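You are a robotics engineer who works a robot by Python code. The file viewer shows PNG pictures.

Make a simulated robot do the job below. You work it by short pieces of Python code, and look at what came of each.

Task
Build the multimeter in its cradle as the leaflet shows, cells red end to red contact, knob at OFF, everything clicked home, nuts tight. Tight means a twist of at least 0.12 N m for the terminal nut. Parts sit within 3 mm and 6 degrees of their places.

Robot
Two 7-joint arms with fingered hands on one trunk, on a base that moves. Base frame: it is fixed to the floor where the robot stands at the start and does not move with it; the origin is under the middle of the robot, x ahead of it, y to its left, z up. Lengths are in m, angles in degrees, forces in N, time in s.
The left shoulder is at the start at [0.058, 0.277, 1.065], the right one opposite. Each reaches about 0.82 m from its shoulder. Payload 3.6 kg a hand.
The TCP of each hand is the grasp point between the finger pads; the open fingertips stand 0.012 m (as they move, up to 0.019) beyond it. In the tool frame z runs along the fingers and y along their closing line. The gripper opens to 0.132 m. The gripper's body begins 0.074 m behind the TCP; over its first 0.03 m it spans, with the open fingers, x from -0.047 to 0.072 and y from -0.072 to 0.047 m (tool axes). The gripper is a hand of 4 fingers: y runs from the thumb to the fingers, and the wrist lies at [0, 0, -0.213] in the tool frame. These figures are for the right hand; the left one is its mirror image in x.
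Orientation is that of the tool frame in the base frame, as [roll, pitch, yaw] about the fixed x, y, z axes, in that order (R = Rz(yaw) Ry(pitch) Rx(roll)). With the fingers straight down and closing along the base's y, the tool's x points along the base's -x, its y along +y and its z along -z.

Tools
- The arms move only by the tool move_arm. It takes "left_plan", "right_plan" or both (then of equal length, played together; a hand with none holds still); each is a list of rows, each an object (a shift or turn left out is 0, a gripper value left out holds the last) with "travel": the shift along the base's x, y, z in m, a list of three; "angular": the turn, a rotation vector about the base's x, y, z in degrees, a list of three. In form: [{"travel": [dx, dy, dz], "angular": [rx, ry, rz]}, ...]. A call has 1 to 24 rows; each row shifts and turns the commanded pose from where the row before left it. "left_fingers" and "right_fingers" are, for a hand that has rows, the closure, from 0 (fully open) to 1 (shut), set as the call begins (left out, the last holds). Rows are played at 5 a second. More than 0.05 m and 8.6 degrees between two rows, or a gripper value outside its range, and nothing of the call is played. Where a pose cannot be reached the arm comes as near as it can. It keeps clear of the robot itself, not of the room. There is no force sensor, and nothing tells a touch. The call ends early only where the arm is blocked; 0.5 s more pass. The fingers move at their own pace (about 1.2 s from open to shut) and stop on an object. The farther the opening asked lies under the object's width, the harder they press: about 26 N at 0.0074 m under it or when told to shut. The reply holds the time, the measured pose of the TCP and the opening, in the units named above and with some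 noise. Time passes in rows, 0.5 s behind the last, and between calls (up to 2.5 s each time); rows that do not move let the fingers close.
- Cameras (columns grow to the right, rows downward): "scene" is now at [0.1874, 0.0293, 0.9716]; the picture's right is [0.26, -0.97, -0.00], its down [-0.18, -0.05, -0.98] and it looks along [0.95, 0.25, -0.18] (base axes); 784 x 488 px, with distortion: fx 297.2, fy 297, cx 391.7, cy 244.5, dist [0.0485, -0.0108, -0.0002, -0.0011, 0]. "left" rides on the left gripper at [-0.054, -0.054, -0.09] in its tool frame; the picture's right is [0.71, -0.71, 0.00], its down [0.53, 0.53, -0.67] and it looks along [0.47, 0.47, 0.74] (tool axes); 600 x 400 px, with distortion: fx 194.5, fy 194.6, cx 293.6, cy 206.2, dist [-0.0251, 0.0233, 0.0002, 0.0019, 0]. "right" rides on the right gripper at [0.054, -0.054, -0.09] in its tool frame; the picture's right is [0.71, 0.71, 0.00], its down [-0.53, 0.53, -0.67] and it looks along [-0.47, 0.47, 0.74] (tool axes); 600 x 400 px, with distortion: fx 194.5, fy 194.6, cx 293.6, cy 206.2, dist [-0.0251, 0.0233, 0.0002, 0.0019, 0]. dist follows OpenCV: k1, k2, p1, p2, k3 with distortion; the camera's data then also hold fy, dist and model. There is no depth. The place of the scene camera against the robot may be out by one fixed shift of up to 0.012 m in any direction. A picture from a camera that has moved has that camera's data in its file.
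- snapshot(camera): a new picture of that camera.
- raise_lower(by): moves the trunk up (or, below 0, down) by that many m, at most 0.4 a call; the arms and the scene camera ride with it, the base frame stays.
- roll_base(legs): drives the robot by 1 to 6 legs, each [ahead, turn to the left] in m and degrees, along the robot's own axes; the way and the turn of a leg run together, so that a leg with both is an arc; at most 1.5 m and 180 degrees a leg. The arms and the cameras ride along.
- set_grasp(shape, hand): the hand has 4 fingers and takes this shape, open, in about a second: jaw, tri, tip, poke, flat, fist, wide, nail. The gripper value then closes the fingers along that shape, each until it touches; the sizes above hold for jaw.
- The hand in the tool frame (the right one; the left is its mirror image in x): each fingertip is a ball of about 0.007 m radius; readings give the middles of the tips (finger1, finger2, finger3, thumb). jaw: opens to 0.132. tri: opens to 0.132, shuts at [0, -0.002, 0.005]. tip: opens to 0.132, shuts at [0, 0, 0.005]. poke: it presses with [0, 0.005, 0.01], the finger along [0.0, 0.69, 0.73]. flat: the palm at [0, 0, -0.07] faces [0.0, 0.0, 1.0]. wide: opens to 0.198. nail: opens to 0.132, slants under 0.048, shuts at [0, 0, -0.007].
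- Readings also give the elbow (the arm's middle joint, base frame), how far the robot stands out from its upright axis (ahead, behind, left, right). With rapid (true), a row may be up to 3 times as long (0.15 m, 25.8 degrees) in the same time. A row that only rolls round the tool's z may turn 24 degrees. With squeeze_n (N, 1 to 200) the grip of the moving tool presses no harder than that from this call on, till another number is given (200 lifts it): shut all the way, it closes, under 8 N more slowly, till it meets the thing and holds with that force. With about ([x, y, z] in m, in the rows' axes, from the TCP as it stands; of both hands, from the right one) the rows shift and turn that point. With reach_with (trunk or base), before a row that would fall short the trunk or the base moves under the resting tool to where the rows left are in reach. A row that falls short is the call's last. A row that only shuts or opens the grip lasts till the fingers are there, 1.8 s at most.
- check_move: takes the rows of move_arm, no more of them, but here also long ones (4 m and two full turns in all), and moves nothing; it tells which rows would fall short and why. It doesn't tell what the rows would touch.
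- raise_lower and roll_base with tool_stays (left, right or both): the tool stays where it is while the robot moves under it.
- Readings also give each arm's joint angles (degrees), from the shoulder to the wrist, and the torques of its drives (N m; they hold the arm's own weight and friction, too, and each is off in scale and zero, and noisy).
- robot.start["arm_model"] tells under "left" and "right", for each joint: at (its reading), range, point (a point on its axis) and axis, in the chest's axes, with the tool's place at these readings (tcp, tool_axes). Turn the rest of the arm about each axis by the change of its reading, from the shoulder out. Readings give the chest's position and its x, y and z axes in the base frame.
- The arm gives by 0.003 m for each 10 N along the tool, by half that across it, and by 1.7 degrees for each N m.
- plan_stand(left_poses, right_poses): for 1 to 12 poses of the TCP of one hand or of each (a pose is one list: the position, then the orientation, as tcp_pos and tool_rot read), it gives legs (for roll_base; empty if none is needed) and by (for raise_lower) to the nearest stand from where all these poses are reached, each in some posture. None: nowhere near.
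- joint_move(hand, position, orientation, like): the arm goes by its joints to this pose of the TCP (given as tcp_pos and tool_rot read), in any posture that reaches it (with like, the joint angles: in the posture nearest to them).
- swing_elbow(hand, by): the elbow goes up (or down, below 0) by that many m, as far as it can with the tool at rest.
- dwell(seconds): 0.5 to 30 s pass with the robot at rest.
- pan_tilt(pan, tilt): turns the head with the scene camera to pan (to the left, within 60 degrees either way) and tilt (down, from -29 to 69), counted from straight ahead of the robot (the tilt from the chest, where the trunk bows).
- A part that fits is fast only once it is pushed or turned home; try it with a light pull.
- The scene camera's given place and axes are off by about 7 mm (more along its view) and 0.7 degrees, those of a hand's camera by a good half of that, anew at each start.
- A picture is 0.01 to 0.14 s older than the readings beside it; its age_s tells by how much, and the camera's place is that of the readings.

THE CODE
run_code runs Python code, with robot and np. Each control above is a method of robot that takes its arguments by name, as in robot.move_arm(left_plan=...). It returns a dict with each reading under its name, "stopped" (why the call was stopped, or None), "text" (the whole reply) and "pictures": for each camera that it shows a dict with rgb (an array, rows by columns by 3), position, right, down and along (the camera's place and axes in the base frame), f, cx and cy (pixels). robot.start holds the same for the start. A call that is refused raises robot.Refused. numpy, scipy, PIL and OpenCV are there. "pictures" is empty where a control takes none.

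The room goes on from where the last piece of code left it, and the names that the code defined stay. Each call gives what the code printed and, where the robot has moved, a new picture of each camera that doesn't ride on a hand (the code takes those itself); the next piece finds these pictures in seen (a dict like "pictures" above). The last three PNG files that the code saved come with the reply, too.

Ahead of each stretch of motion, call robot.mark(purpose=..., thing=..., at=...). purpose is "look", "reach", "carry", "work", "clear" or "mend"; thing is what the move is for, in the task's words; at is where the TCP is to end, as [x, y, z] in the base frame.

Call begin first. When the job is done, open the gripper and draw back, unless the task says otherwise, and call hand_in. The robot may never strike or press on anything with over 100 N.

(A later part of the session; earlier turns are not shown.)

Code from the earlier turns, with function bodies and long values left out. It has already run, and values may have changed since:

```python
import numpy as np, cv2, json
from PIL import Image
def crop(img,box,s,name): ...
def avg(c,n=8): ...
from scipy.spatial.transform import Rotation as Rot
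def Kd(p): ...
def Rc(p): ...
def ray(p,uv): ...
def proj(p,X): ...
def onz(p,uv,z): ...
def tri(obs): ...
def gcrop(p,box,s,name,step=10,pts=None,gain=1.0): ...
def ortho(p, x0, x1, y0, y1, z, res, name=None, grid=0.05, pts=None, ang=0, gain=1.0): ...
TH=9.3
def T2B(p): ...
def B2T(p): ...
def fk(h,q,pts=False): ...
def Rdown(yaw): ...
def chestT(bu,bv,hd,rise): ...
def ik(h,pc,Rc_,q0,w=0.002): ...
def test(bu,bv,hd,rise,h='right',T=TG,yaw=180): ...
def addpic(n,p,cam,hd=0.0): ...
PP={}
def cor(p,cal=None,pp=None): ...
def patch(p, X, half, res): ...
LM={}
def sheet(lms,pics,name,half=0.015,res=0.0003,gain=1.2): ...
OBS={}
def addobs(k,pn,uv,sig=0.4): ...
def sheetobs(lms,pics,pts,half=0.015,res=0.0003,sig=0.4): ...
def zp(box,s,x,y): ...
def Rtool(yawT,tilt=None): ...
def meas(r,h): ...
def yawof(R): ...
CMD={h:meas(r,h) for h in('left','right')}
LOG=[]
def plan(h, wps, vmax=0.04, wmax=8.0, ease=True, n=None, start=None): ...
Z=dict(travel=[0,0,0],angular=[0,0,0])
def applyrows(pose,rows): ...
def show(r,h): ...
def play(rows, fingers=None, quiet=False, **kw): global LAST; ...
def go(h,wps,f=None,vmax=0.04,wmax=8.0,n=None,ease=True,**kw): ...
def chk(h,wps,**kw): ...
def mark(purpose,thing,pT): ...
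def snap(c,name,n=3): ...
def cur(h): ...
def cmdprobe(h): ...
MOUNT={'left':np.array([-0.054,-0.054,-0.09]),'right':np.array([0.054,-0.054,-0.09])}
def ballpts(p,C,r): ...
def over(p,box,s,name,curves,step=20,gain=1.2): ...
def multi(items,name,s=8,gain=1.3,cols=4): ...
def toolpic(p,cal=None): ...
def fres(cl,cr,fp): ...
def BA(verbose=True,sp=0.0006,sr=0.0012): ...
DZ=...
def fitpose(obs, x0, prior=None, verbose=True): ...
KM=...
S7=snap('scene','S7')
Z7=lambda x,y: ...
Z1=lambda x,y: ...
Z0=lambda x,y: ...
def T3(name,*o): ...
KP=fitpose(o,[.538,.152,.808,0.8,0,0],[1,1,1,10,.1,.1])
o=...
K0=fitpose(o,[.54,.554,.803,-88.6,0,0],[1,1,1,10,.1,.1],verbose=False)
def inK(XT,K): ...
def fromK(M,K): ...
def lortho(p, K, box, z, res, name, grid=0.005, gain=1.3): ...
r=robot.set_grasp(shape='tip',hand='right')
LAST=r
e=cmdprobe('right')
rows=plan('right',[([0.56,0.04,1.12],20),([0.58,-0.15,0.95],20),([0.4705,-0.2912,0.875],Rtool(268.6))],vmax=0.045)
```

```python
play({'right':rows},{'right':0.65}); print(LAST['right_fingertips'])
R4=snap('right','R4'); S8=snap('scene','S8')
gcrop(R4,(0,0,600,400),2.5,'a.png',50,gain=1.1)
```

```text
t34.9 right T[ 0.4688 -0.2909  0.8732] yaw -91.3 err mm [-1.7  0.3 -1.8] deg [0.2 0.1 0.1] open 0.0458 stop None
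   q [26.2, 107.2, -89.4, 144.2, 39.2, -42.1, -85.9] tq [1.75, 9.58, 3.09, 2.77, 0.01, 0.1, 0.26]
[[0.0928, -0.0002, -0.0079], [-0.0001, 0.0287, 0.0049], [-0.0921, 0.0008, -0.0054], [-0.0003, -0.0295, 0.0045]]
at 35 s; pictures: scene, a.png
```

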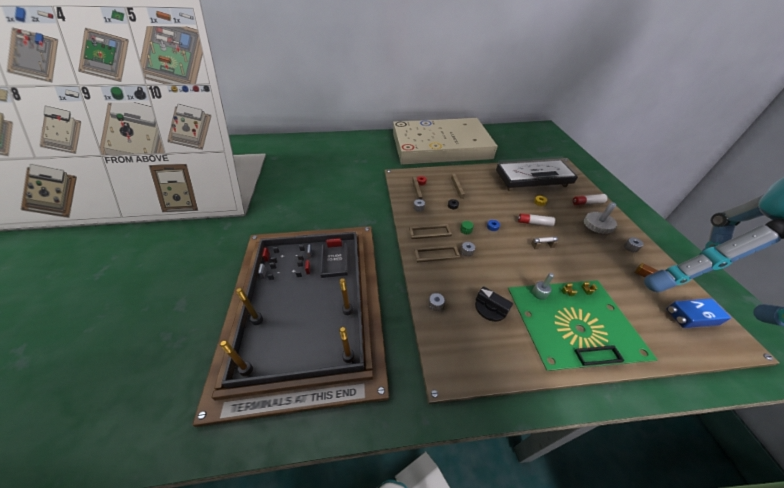

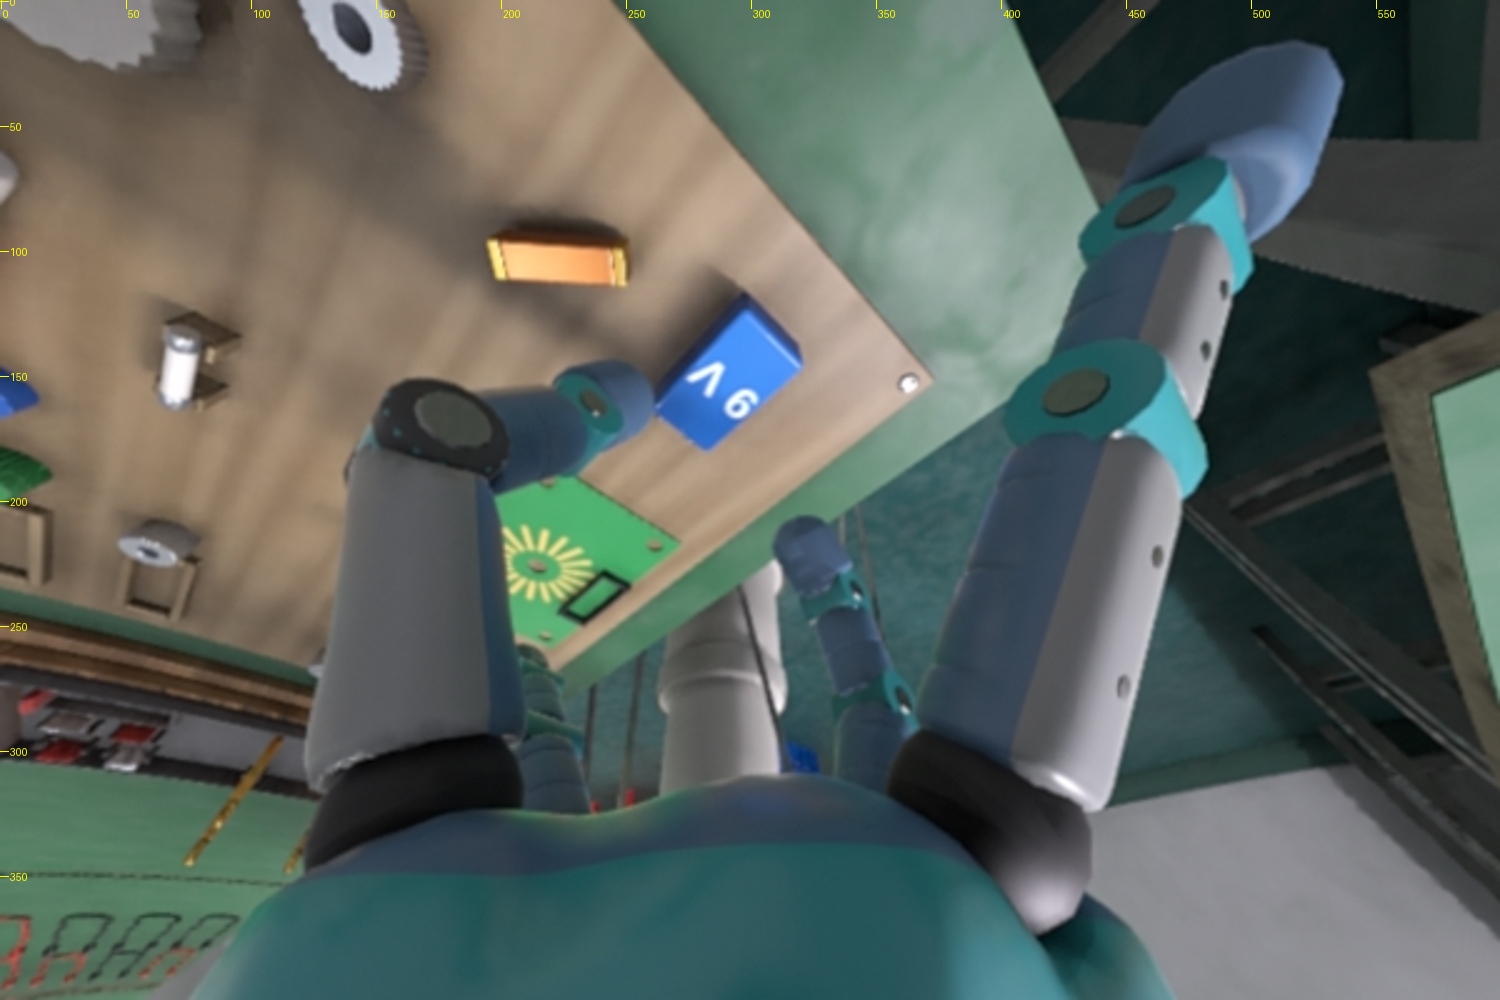

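```python
print(LAST['text']); print(S8['position'],S7['position'])
a=ortho(cor('S7'),0.40,0.82,-0.36,0.04,0.81,0.0005,'a.png',0.02,ang=TH); b=ortho(cor('S8'),0.40,0.82,-0.36,0.04,0.81,0.0005,'b.png',0.02,ang=TH)
im=Image.new('RGB',(1600,840)); im.paste(a,(0,0)); im.paste(b,(800,0)); im.save('c.png')
import os; os.remove('a.png'); os.remove('b.png')
c,C=np.array(LAST['chest position']),np.array(LAST['chest axes']).T
sh=c+C@[0.037,-0.274,0.029]; print('shoulder',B2T(sh))
p,R=LOG[-1][0]['right']; P=[p]
for q in rows[::-1]: P.append(P[-1]-q['travel'])
for p in P[::-1]: print(B2T(p),np.linalg.norm(p+[0,0,.213]-sh).round(3))
for q4 in(144,135,125): 
    q=np.array(LAST['right_joint angles']);q[3]=q4; Pp=fk('right',q,True)[2]; print(q4,np.linalg.norm(Pp[5]-Pp[1]),B2T(c+C@Pp[1]))
```

```text
t: 34.9
left_tcp_pos: [0.3518, 0.5147, 0.9804]
left_tool_rot: [179.9, 0.0, -4.6]
left_opening: 0.131
left_shape: tip
left_fingertips: [[-0.0919, -0.0002, -0.0062], [0.0, 0.0726, 0.0047], [0.0967, 0.0, -0.0095], [-0.0002, -0.0732, 0.0045]]
left_joint angles: [60.0, 60.8, -61.7, 113.2, -99.7, 88.4, 113.7]
left_joint torques: [11.83, 5.12, 5.09, 1.93, -0.15, 0.16, -0.04]
left_elbow: [0.0849, 0.6275, 1.2072]
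right_tcp_pos: [0.5096, -0.2113, 0.8732]
right_tool_rot: [179.9, 0.2, -82.0]
right_opening: 0.0458
right_shape: tip
right_fingertips: [[0.0928, -0.0002, -0.0079], [-0.0001, 0.0287, 0.0049], [-0.0921, 0.0008, -0.0054], [-0.0003, -0.0295, 0.0045]]
right_joint angles: [26.2, 107.2, -89.4, 144.2, 39.2, -42.1, -85.9]
right_joint torques: [1.75, 9.58, 3.09, 2.77, 0.01, 0.1, 0.26]
right_elbow: [0.5299, -0.3904, 1.3184]
right joints allow a turn about the tool's z of: [250.0, -90.0]
trunk travel left (down, up): [-0.525, 0.151]
robot x, y, heading: [0.1582, 0.0683, 34.6]
stands out: [0.499, 0.259, 0.565, 0.659]
chest position: [0.1602, 0.0697, 1.2458]
chest axes: [[0.8218, 0.5698, -0.0074], [-0.5698, 0.8218, 0.0001], [0.0062, 0.0042, 1.0]]
head pan, tilt: [-31.9, 46.1]
[0.3145 0.1165 1.1081] [0.3146 0.1168 1.1106]
shoulder [ 0.3207 -0.1886  1.2745]
[0.4375 0.1432 1.3383] 0.448
[0.4468 0.1401 1.3255] 0.44
[0.466  0.1321 1.2984] 0.424
[0.4897 0.1188 1.263 ] 0.405
[0.5108 0.1031 1.2286] 0.386
[0.5292 0.0855 1.1951] 0.369
[0.5446 0.0667 1.1627] 0.354
[0.5565 0.0472 1.1312] 0.341
[0.5654 0.0262 1.1006] 0.328
[ 0.5729 -0.0006  1.0698] 0.315
[ 0.5788 -0.0318  1.0395] 0.303
[ 0.5826 -0.0658  1.0106] 0.294
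[ 0.5838 -0.1007  0.9838] 0.288
[ 0.582  -0.1347  0.96  ] 0.286
[ 0.5758 -0.1666  0.9395] 0.284
[ 0.5605 -0.1974  0.9208] 0.278
[ 0.5371 -0.2279  0.9038] 0.271
[ 0.5076 -0.258   0.8888] 0.264
[ 0.4827 -0.2806  0.8791] 0.261
[ 0.4705 -0.2912  0.875 ] 0.26
144 0.2419598504099984 [ 0.3157 -0.1998  1.249 ]
135 0.28436364988875695 [ 0.3157 -0.1998  1.249 ]
125 0.3294770877379609 [ 0.3157 -0.1998  1.249 ]
at 35 s; pictures: c.png
```

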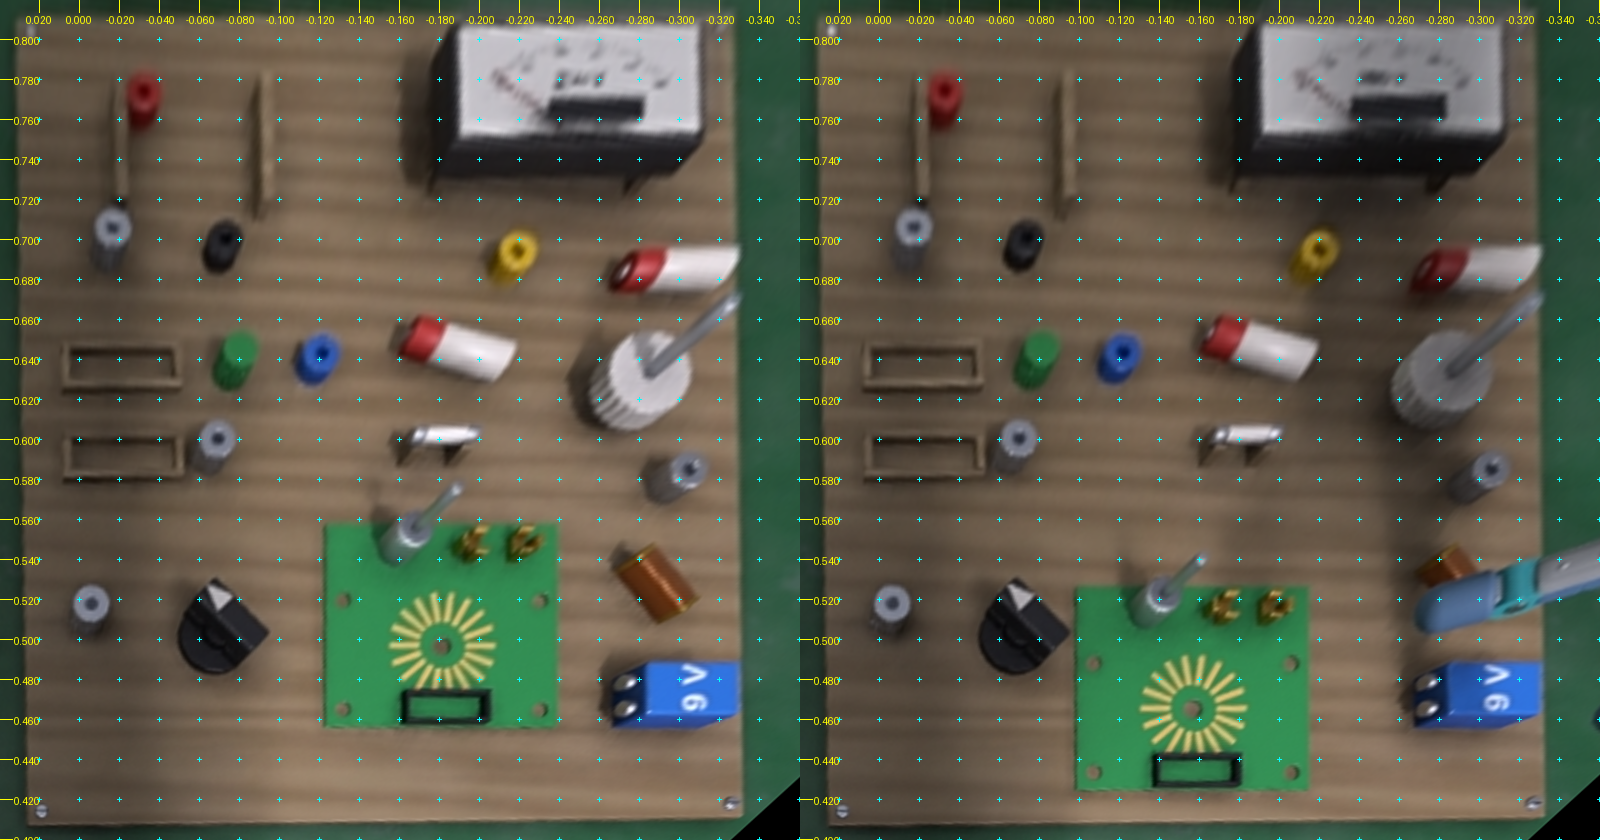

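```python
addobs('bNR','R4',zp((0,0),2.5,908,383),.4)
def autoobs(k,pn,ref,half=0.005,srch=0.004,res=0.0002,sig=0.4,minc=0.75,X=None):
    X=LM[k] if X is None else X
    # template round the landmark as the reference picture shows it
    Xr=onz(cor(ref),OBS[k][ref][0],X[2]) if ref in OBS.get(k,{}) else X
    a=patch(cor(ref),Xr,half,res).astype(np.float32); b=patch(cor(pn),X,half+srch,res).astype(np.float32)
    a=cv2.GaussianBlur(a,(0,0),2); b=cv2.GaussianBlur(b,(0,0),2)
    m=cv2.matchTemplate(b,a,cv2.TM_CCOEFF_NORMED); i,j=np.unravel_index(m.argmax(),m.shape)
    if m.max()<minc or i in(0,m.shape[0]-1) or j in(0,m.shape[1]-1): return None
    di=.5*(m[i-1,j]-m[i+1,j])/(m[i-1,j]-2*m[i,j]+m[i+1,j]); dj=.5*(m[i,j-1]-m[i,j+1])/(m[i,j-1]-2*m[i,j]+m[i,j+1])
    n=(m.shape[0]-1)/2; d=np.array([-(i+di-n)*res,-(j+dj-n)*res,0])
    addobs(k,pn,proj(cor(pn),X+T2B(d)),sig); return (d[:2]*1000).round(1),round(float(m.max()),2)
for k in ['cNL','cNR','cFL','cFR','bNL','bNR','bFL','covR','covY','covB','covK']: print(k,autoobs(k,'S8','S7',sig=.3))
for k,(u,v) in dict(qC=(0.4655,-0.1565),qNL=(0.4335,-0.107),qNR=(0.4335,-0.206),qFL=(0.488,-0.107),qFR=(0.488,-0.2055)).items():
    LM[k]=T2B([u,v,LM['pC'][2]]); DZ.append((k,'pC',0,.0002))
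# the nut and the 9 V corners as further fixed points
for k,o in dict(nutR=[('S7',zp((500,150),5.5,743,513)),('S1',zp((370,110),5.5,1090,601)),('S0',zp((390,235),4,1073,325)),('R4',zp((0,0),2.5,353,27))]).items():
    for n,uv in o: addobs(k,n,uv,.5)
    LM[k]=tri([(cor(n),uv) for n,uv in o])[0]
l3=['qC','qNL','qNR','qFL','qFR','bNR','nutR'];p3=['S8','R4']; sheet(l3,p3,'a.png',half=0.012,res=0.00012)
ortho(cor('R4'),0.43,0.56,-0.34,-0.22,0.8222,0.00012,'b.png',0.005,ang=TH)
```

```text
cNL (array([-0.1, -0. ]), 0.99)
cNR (array([-0.1, -0.1]), 0.99)
cFL (array([1.2, 0.3]), 0.92)
cFR (array([-0.3, -0.3]), 0.93)
bNL (array([ 0. , -0.5]), 0.99)
bNR (array([ 0.1, -1. ]), 0.96)
bFL (array([ 0.1, -0.3]), 0.95)
covR (array([ 1.2, -1.1]), 0.98)
covY (array([ 0.8, -0.8]), 0.99)
covB (array([ 0.7, -0.5]), 0.96)
covK (array([ 0.6, -0.7]), 0.84)
at 35 s; pictures: a.png, b.png
```

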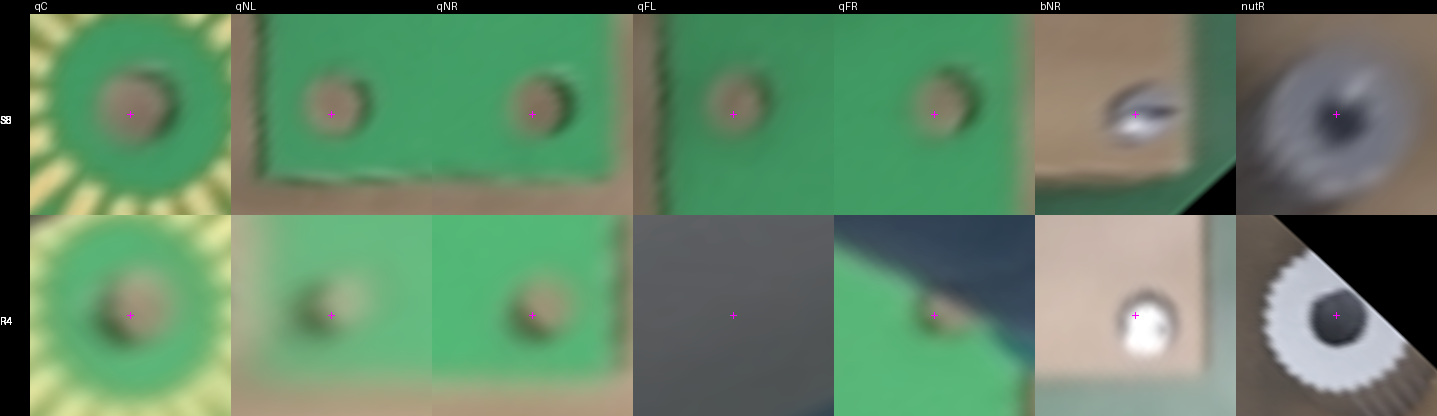

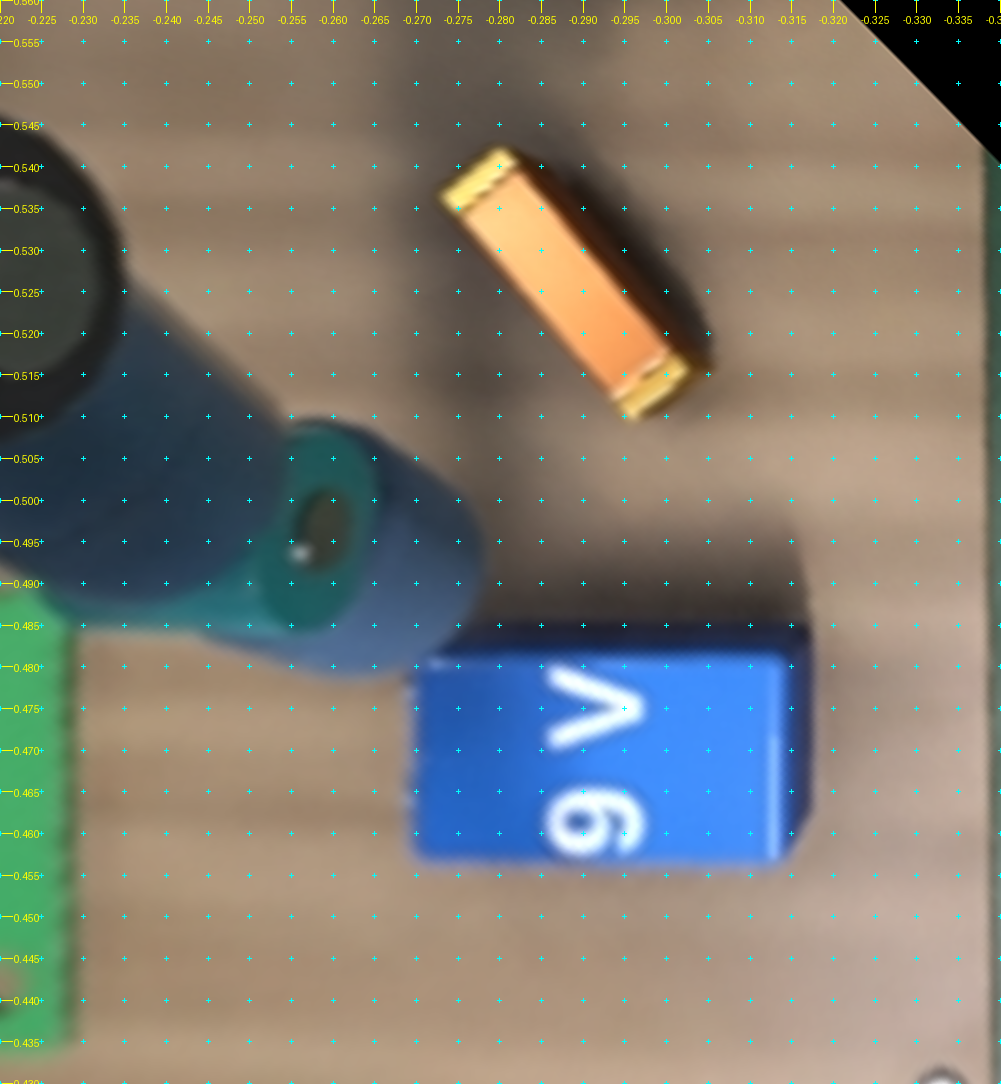

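```python
sheetobs(l3,p3,[(138,106),(338,106),(543,106),(739,103),(945,105),(134,311),(333,304),(541,313),(1342,118)],half=0.012,res=0.00012)
BA(['R4','S8'])
X=onz(cor('R4'),proj(cor('R4'),T2B([0.469,-0.292,0.8222])),0.8222)
ortho(cor('R4'),0.43,0.56,-0.34,-0.22,0.8222,0.00012,'b.png',0.005,ang=TH)
go('right',[([0.4692,-0.2917,0.8235],Rtool(269.3))],f=0.70,vmax=0.02)
R5=snap('right','R5'); print(LAST['right_fingertips'])
gcrop(R5,(150,50,450,300),4.5,'a.png',20,gain=1.1)
```

```text
scene rot deg [ 0.    0.03 -0.52] mm [-3.5 -3.  -7.9 -1.6  4.7 -0.3] +- [0.08 0.06 0.05] [0.6 1.1 0.9]
left rot deg [-0.32  0.06 -0.11] mm [-2.2 -3.7  4.2] +- [0.06 0.05 0.05] [0.1 0.5 0.7]
right rot deg [-0.2   0.15  0.18] mm [3.3 1.  2.8] +- [0.07 0.06 0.06] [0.2 0.5 0.7]
R4 5 rms 0.24 worst qNL 0.4 pp [ 0.   -0.02  0.03] [ 0.1  0.4 -0.5]
S8 15 rms 0.18 worst cFL 0.3 pp [-0.    0.    0.01] [ 0.1  0.2 -0.4]
t37.1 right T[ 0.4687 -0.2926  0.8242] yaw -90.7 err mm [-0.5 -0.9  0.7] deg [0.2 0.1 0. ] open 0.0392 stop None
   q [22.5, 98.1, -90.2, 136.8, 32.1, -41.9, -81.7] tq [2.24, 10.37, 2.76, 2.9, -0.09, 0.21, 0.25]
[[0.0952, 0.0006, -0.0091], [-0.0003, 0.0254, 0.005], [-0.0958, -0.0005, -0.0094], [0.0, -0.0264, 0.0049]]
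at 37 s; pictures: scene, b.png, a.png
```

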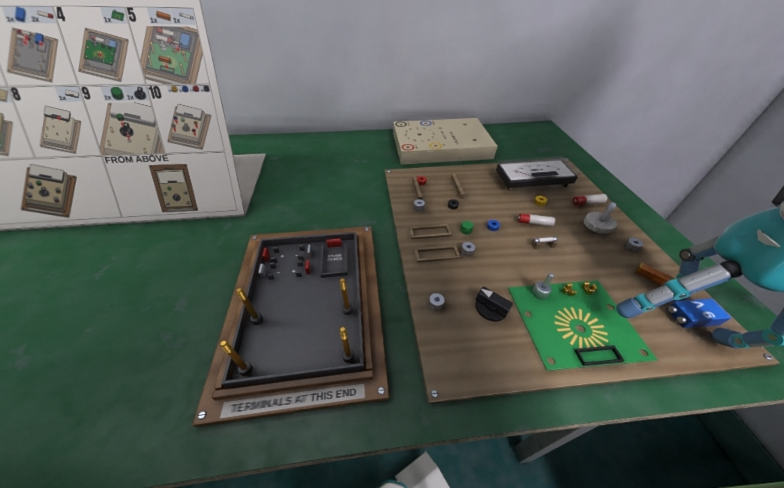

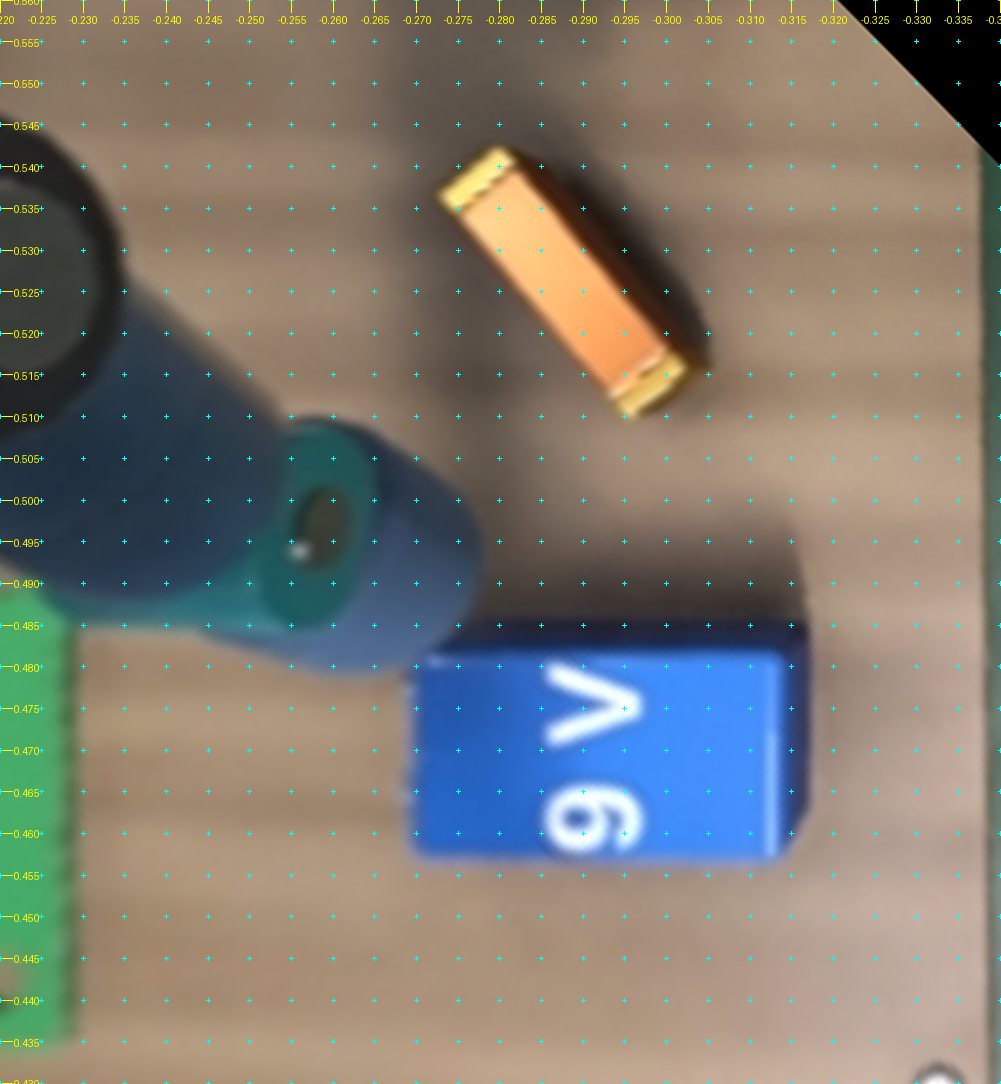

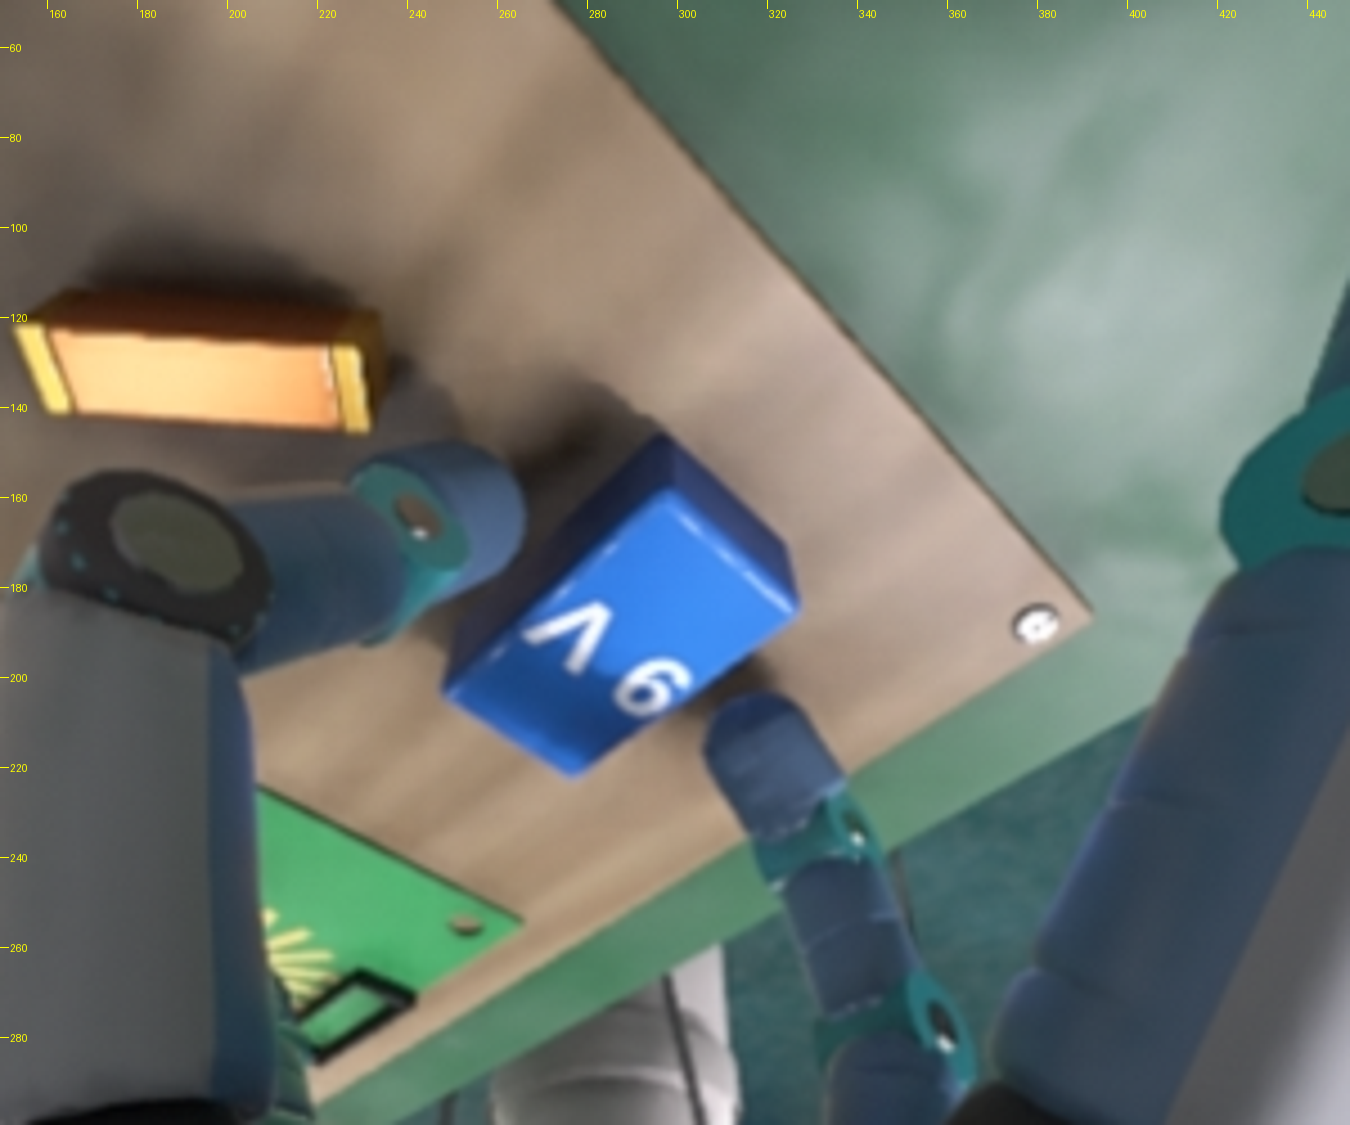

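```python
b=(150,50)
addobs('bNR','R5',zp(b,4.5,1036,624),.3); addobs('qNR','R5',zp(b,4.5,466,925),.3); BA(0)
ZR=lambda x,y:(cor('R5'),zp((150,50),4.5,x,y))
T3('9V FL',Z7(958,838),Z1(1158,812),ZR(442,693));T3('9V FR',Z7(1158,824),Z1(1333,813),ZR(670,490));T3('9V NL',Z7(1050,946),Z1(1199,877),ZR(571,778));T3('9V NR',Z7(1263,932),Z1(1381,880),ZR(801,607))
print(B2T(onz(*ZR(662,432),0.806)))
for x,y,xx,yy in[(14,324,None,None)]: pass
r=play({'right':[Z]},{'right':0.88}); print(r['right_fingertips'])
bay=fromK([0.0535,-0.034,0.0025],KP); print(bay)
mark('carry','9 V block',[bay[0],bay[1],0.828])
go('right',[([0.475,-0.29,0.86],None),([0.53,-0.22,0.89],-15),([0.60,-0.02,0.895],-55),([bay[0]-0.002,bay[1],0.88],Rtool(180.9)),([bay[0]-0.002,bay[1],0.85],None)])
R6=snap('right','R6'); S9=snap('scene','S9'); print(LAST['right_fingertips'])
gcrop(R6,(100,20,500,320),3.5,'a.png',20,gain=1.2)
gcrop(S9,(230,150,430,380),5,'b.png',20,gain=1.4)
```

```text
9V FL      [ 0.482  -0.2704  0.8227] [[0.3, 0.4], [-0.2, -0.3], [0.1, -0.2]]
9V FR      [ 0.4817 -0.3138  0.823 ] [[0.8, 0.0], [-0.4, 0.1], [-0.5, -0.3]]
9V NL      [ 0.458  -0.2697  0.8227] [[0.2, -0.2], [-0.2, 0.1], [0.1, -0.0]]
9V NR      [ 0.4577 -0.3135  0.8225] [[0.2, -0.6], [-0.0, 0.5], [-0.3, 0.2]]
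[ 0.4812 -0.3127  0.806 ]
t38.4 right T[ 0.4682 -0.2925  0.8244] yaw -90.7 err mm [-1.  -0.8  0.9] deg [0.2 0.1 0. ] open 0.029 stop None
   q [22.5, 98.1, -90.2, 136.9, 32.0, -42.0, -81.6] tq [1.72, 9.91, 2.83, 2.88, -0.1, 0.2, 0.28]
[[0.0883, 0.0001, -0.0031], [0.0004, 0.0156, 0.0033], [-0.0866, -0.0003, -0.002], [0.0, -0.0168, 0.0029]]
[0.5929 0.1191 0.8109]
t42.3 right T[0.5901 0.1187 0.8496] yaw -179.1 err mm [-0.8 -0.4 -0.4] deg [ 0.  -0.2  0. ] open 0.0289 stop None
   q [56.3, 31.1, -71.7, 93.7, 62.4, -83.3, 6.4] tq [11.39, 4.28, 6.35, 3.23, -0.14, 0.26, 0.27]
[[0.0836, 0.0001, 0.0003], [0.0004, 0.0156, 0.0033], [-0.0769, 0.0001, 0.0035], [0.0, -0.0168, 0.0029]]
at 42 s; pictures: scene, a.png, b.png
```

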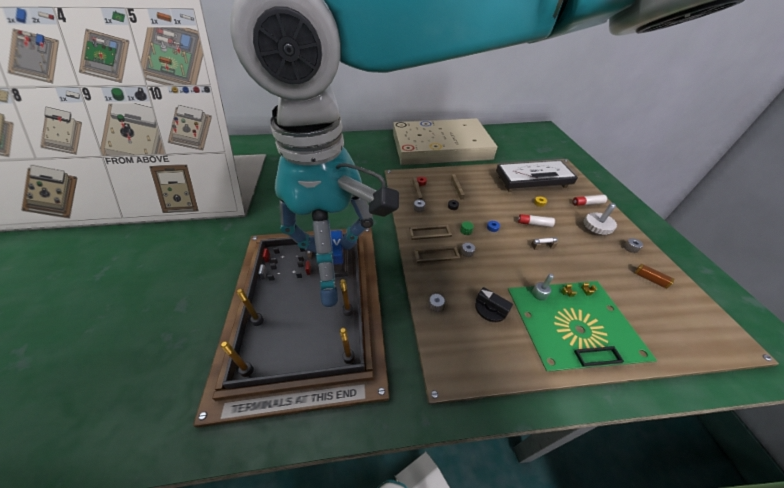

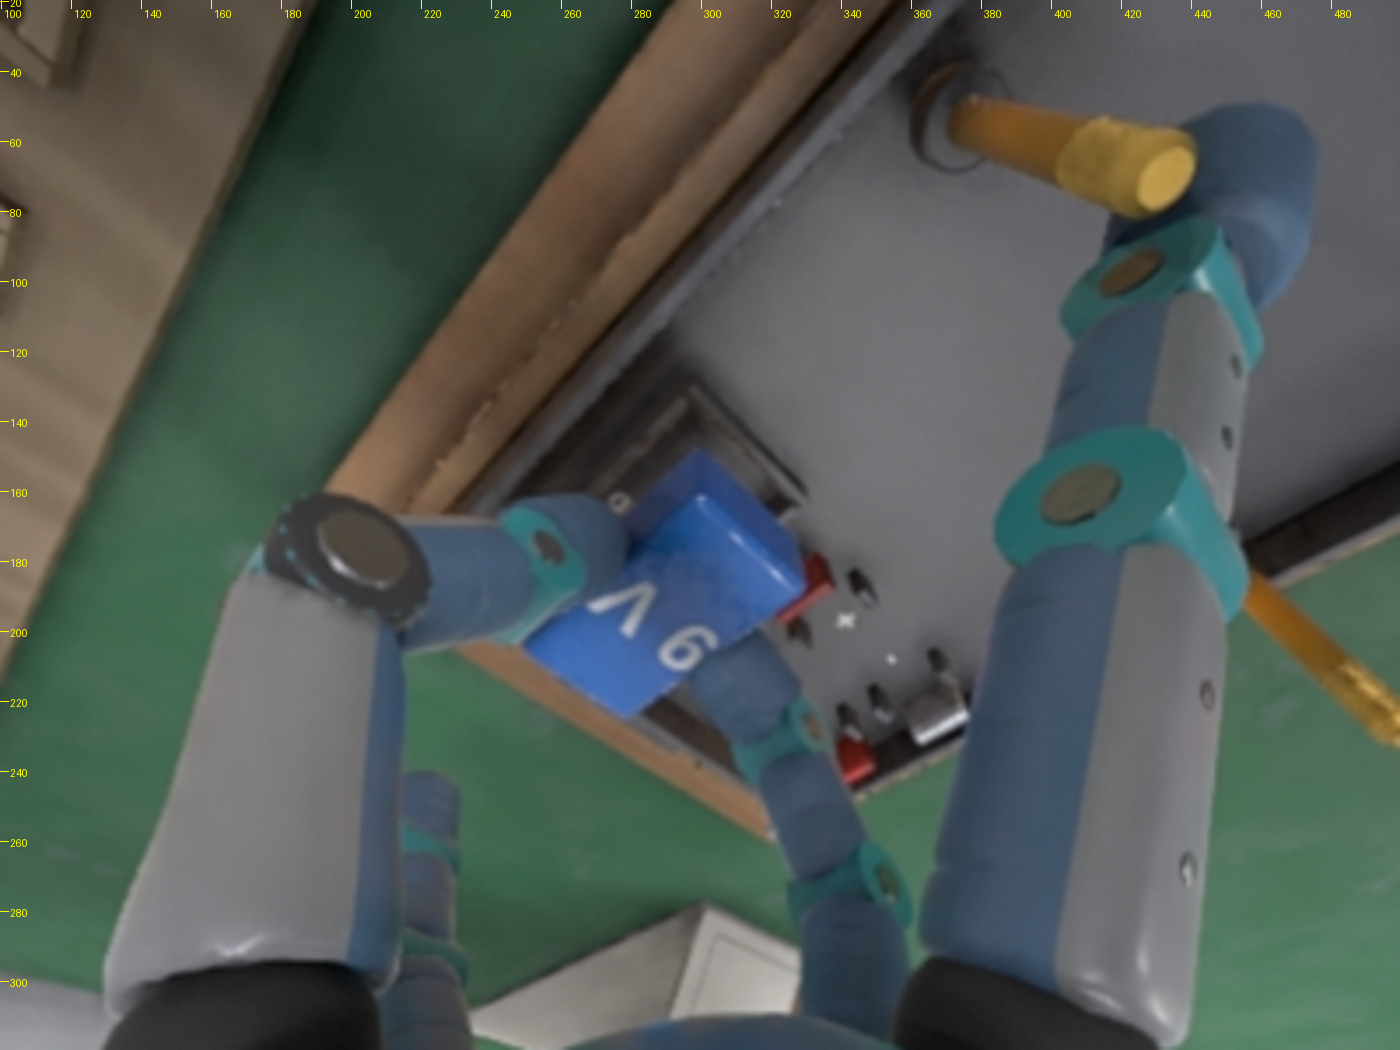

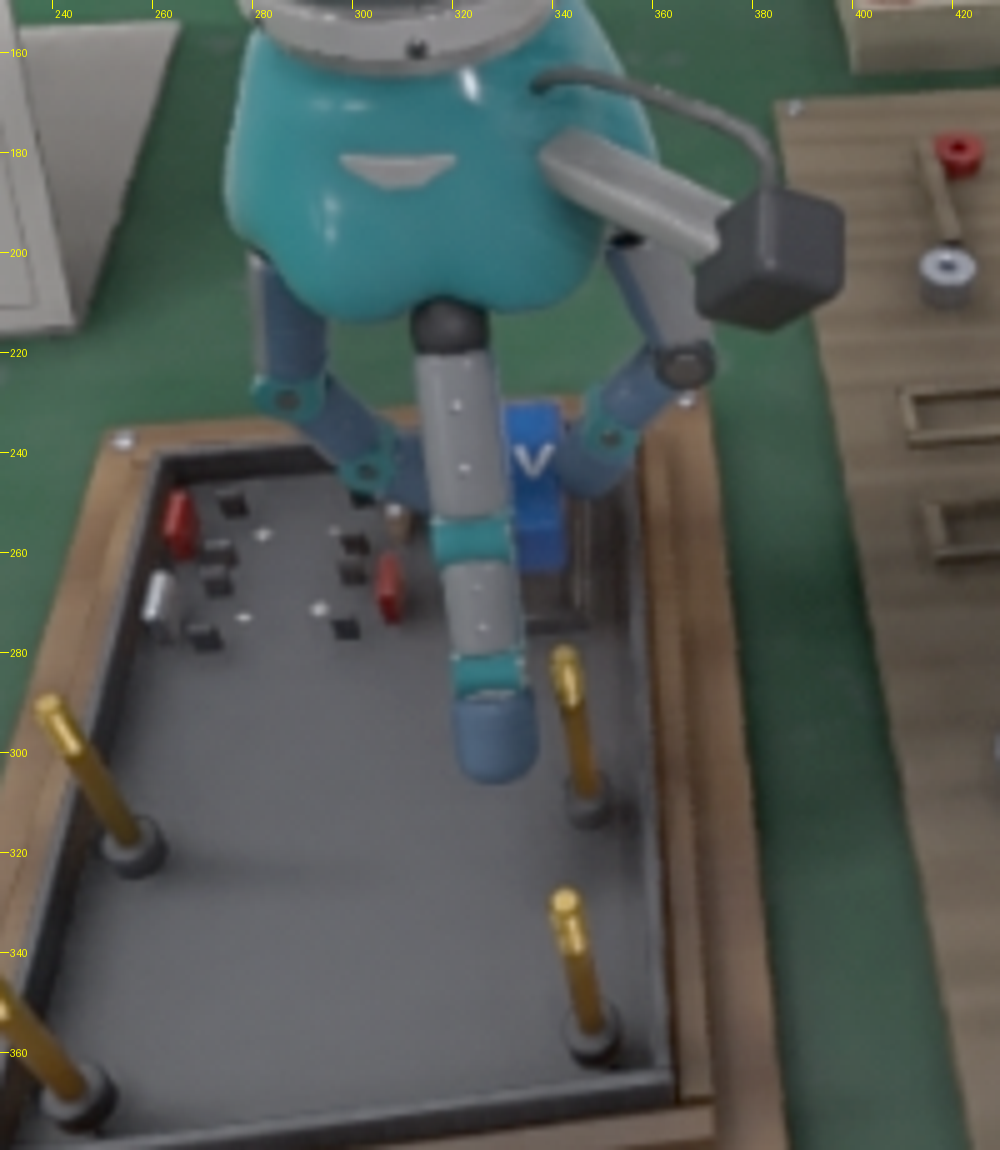

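```python
for k in ['cNL','cNR','cFL','bNL','bNR','bFL','covR','covY','qC','qNL','qNR']: autoobs(k,'S9','S8',sig=.3)
for k in('p+1','p+2','p-1','p-2'): KM[k]=inK(B2T(LM[k]),K0); print(k,KM[k])
# marks in the seated case as landmarks
CO={'A':[('S7',zp((180,200),5,817,653)),('S9',zp((230,150),5,565,902))],'B':[('S7',zp((180,200),5,815,406)),('S9',zp((230,150),5,564,654)),('R6',zp((100,20),3.5,1165,176))],
'D':[('S7',zp((180,200),5,300,457)),('S9',zp((230,150),5,48,704))],'p+1':[('S7',zp((180,200),5,570,361)),('S9',zp((230,150),5,319,609)),('R6',zp((100,20),3.5,846,621))],
'p-1':[('S7',zp((180,200),5,494,372)),('S9',zp((230,150),5,243,618)),('R6',zp((100,20),3.5,891,658))],'p+2':[('S7',zp((180,200),5,513,288)),('S9',zp((230,150),5,262,535))]}
for k,o in CO.items():
    for n,uv in o: addobs('s'+k,n,uv,.35)
    LM['s'+k]=T2B(fromK(KM[k],KP))
DZ+= [('sA','sB',0,.0002),('sD','sB',0,.0002),('sp+1','sp-1',0,.0002),('sp+2','sp-1',0,.0002),('sB','sp+1',0.058,.0005)]
BA(['R6','S9'])
for k in CO: print(k,B2T(LM['s'+k]),(inK(B2T(LM['s'+k]),KP)-KM[k])*1000)
V9=dict(NR=(-.022,-.0122,.0165),NL=(-.022,.0122,.0165),FL=(.022,.0122,.0165),FR=(.022,-.0122,.0165),NRb=(-.022,-.0122,0))
o=[(cor('R6'),V9[k],zp((100,20),3.5,*q),.7) for k,q in dict(NR=(701,497),NL=(805,588),FL=(624,717),FR=(524,647),NRb=(696,449)).items()]
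o+=[(cor('S9'),V9[k],zp((230,150),5,*q),.6) for k,q in dict(FR=(558,405),NRb=(565,566)).items()]
x=fitpose(o,[.591,.119,.832,0.9,0,0],[1,1,1,10,3,3]); print(inK(x[:3],KP))
def boxc(p,K,lo,hi):
    c=[(lo[0],lo[1]),(hi[0],lo[1]),(hi[0],hi[1]),(lo[0],hi[1]),(lo[0],lo[1])]
    return [proj(p,T2B(fromK([[a,b,z] for a,b in c],K))) for z in(lo[2],hi[2])]
p=cor('R6'); over(R6,(220,100,380,260),7,'a.png',boxc(p,KP,(.028,-.0485,.0025),(.079,-.0195,.0075))+boxc(p,x,(-.022,-.0122,0),(.022,.0122,.0165)),10,gain=1.6)
```

```text
p+1 [0.0414 0.0183 0.0022]
p+2 [0.0696 0.036  0.0022]
p-1 [0.0408 0.0372 0.0022]
p-2 [0.0689 0.0174 0.0022]
scene rot deg [ 0.01  0.07 -0.53] mm [-4.  -3.3 -8.1 -1.3  5.1 -0.2] +- [0.08 0.06 0.04] [0.6 1.1 0.9]
left rot deg [-0.39  0.07 -0.14] mm [-2.2 -4.   3.6] +- [0.06 0.05 0.05] [0.1 0.5 0.6]
right rot deg [-0.31  0.17  0.15] mm [3.2 0.6 2.1] +- [0.07 0.06 0.06] [0.2 0.5 0.7]
R6 3 rms 0.21 worst sp-1 0.3 pp [-0.01  0.01  0.03] [-0.5 -1.4 -0.5]
S9 17 rms 0.13 worst sB 0.3 pp [-0.    0.02  0.  ] [ 0.3  0.2 -0.2]
A [0.4566 0.1005 0.873 ] [-2.1168 -0.3246  4.1193]
B [0.5116 0.1016 0.873 ] [-2.0467 -0.121   4.1193]
D [0.5099 0.2007 0.873 ] [-2.2117 -1.0426  4.1192]
p+1 [0.5777 0.1707 0.8146] [-2.2855 -0.4396  4.0087]
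p-1 [0.5765 0.1892 0.8145] [-2.5625 -0.7725  3.9444]
p+2 [0.605  0.1888 0.8145] [-2.8436 -0.5298  3.9463]
pose [0.5884 0.1186 0.8342] [ 0.95 -0.21  1.06] +- [0.5 0.4 0.7] [0.6  1.2  0.96] res [-0.4 -0.1 -0.9  0.8  0.  -0.6 -0.7  1.5  1.  -1.6 -1.  -0.6 -0.4  1.8]
[ 0.049  -0.0344  0.0257]
at 42 s; pictures: a.png
```

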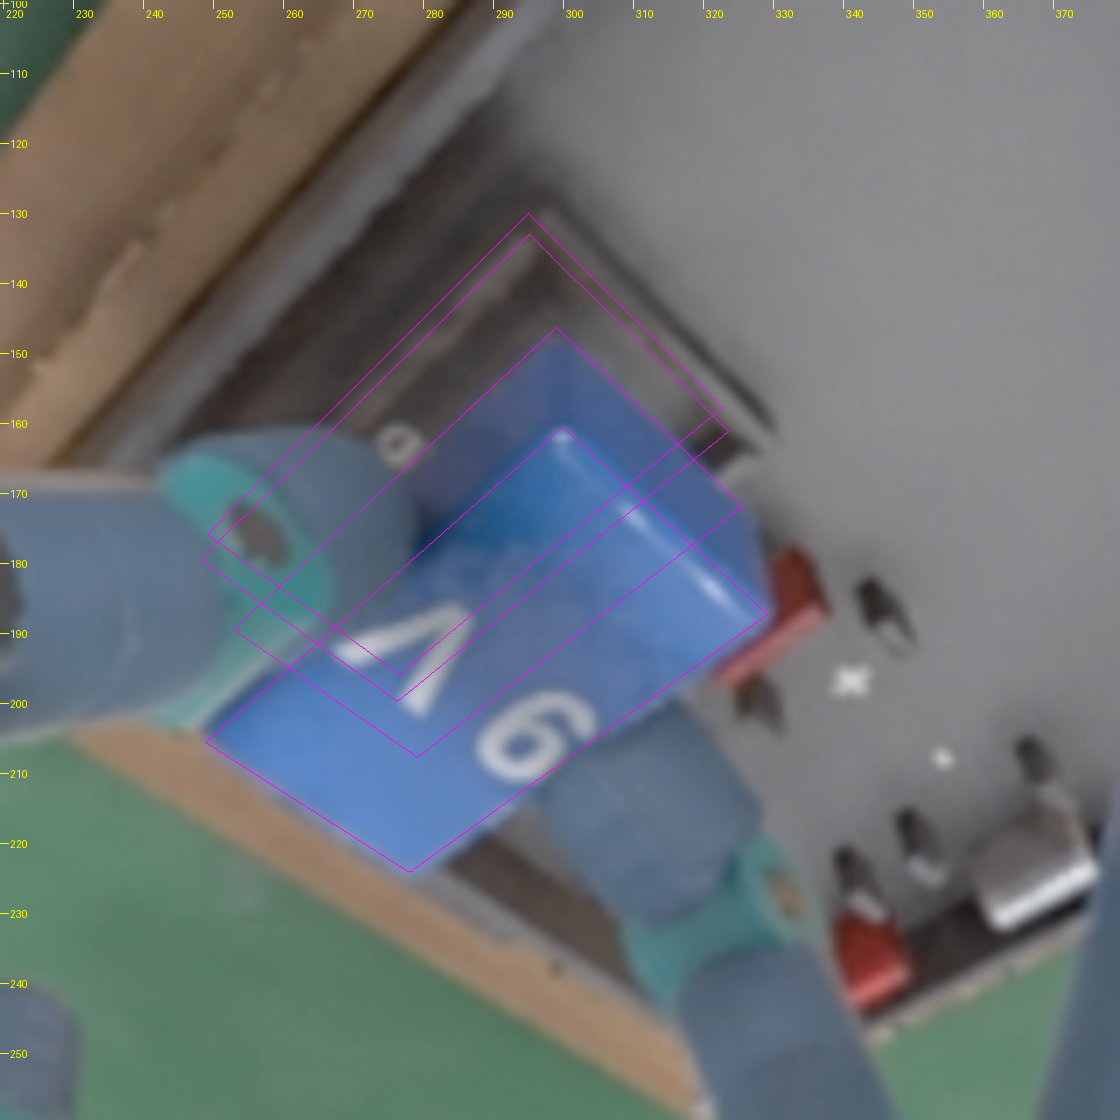

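```python
def casefit(pics,x0=None,pr=[1,1,1,10,.1,.1],pre='s'):
    o=[(cor(n),KM[k],OBS[pre+k][n][0],OBS[pre+k][n][1]) for k in KM if pre+k in OBS for n in OBS[pre+k] if n in pics]
    return fitpose(o,KP if x0 is None else x0,pr)
print('S7',casefit(['S7'])); print('S9',casefit(['S9']))
PP['R6']=np.zeros(6); print('R6',casefit(['R6'],pr=[1,1,1,.1,.1,.1]))
print(R6['position'],CMD['right'][0]+CMD['right'][1]@MOUNT['right'],B2T(cor('R6')['position']))
for k in('cNL','cNR','cFL','cFR','bNL','bNR','bFL','qC'): print(k,B2T(LM[k]))
gcrop(R6,(0,0,600,400),2.6,'a.png',20,gain=1.3)
```

```text
pose [0.5375 0.152  0.8111] [1.04 0.04 0.13] +- [0.7 0.3 0.9] [0.14 0.09 0.09] res [ 0.2 -0.5 -0.2  0.5 -0.3  0.3  0.1  0.6  0.2 -0.3  0.1 -0.7]
S7 [0.5375 0.152  0.8111 1.038  0.0425 0.1335]
pose [0.5375 0.152  0.811 ] [0.9  0.06 0.12] +- [0.7 0.3 0.9] [0.14 0.09 0.09] res [ 0.2 -0.6 -0.2  0.5 -0.6  0.3  0.2  0.2  0.4 -0.2  0.1 -0. ]
S9 [0.5375 0.152  0.811  0.8992 0.0567 0.1168]
pose [0.5373 0.1535 0.8126] [ 0.86 -0.04  0.13] +- [0.1 0.3 0.4] [0.09 0.09 0.1 ] res [-0.4 -0.3  0.4 -0.5  0.9  1.2]
R6 [ 0.5373  0.1535  0.8126  0.8622 -0.0411  0.1332]
[0.5185 0.1511 0.9423] [0.5203 0.1503 0.94  ] [0.5351 0.0689 0.9411]
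cNL [0.4215 0.2325 0.809 ]
cNR [0.4232 0.0705 0.809 ]
cFL [0.6515 0.2352 0.8091]
cFR [0.6535 0.0731 0.8091]
bNL [0.4157 0.0192 0.8071]
bNR [ 0.4197 -0.3307  0.8072]
bFL [0.8106 0.0245 0.8071]
qC [ 0.4667 -0.1571  0.8087]
at 42 s; pictures: a.png
```

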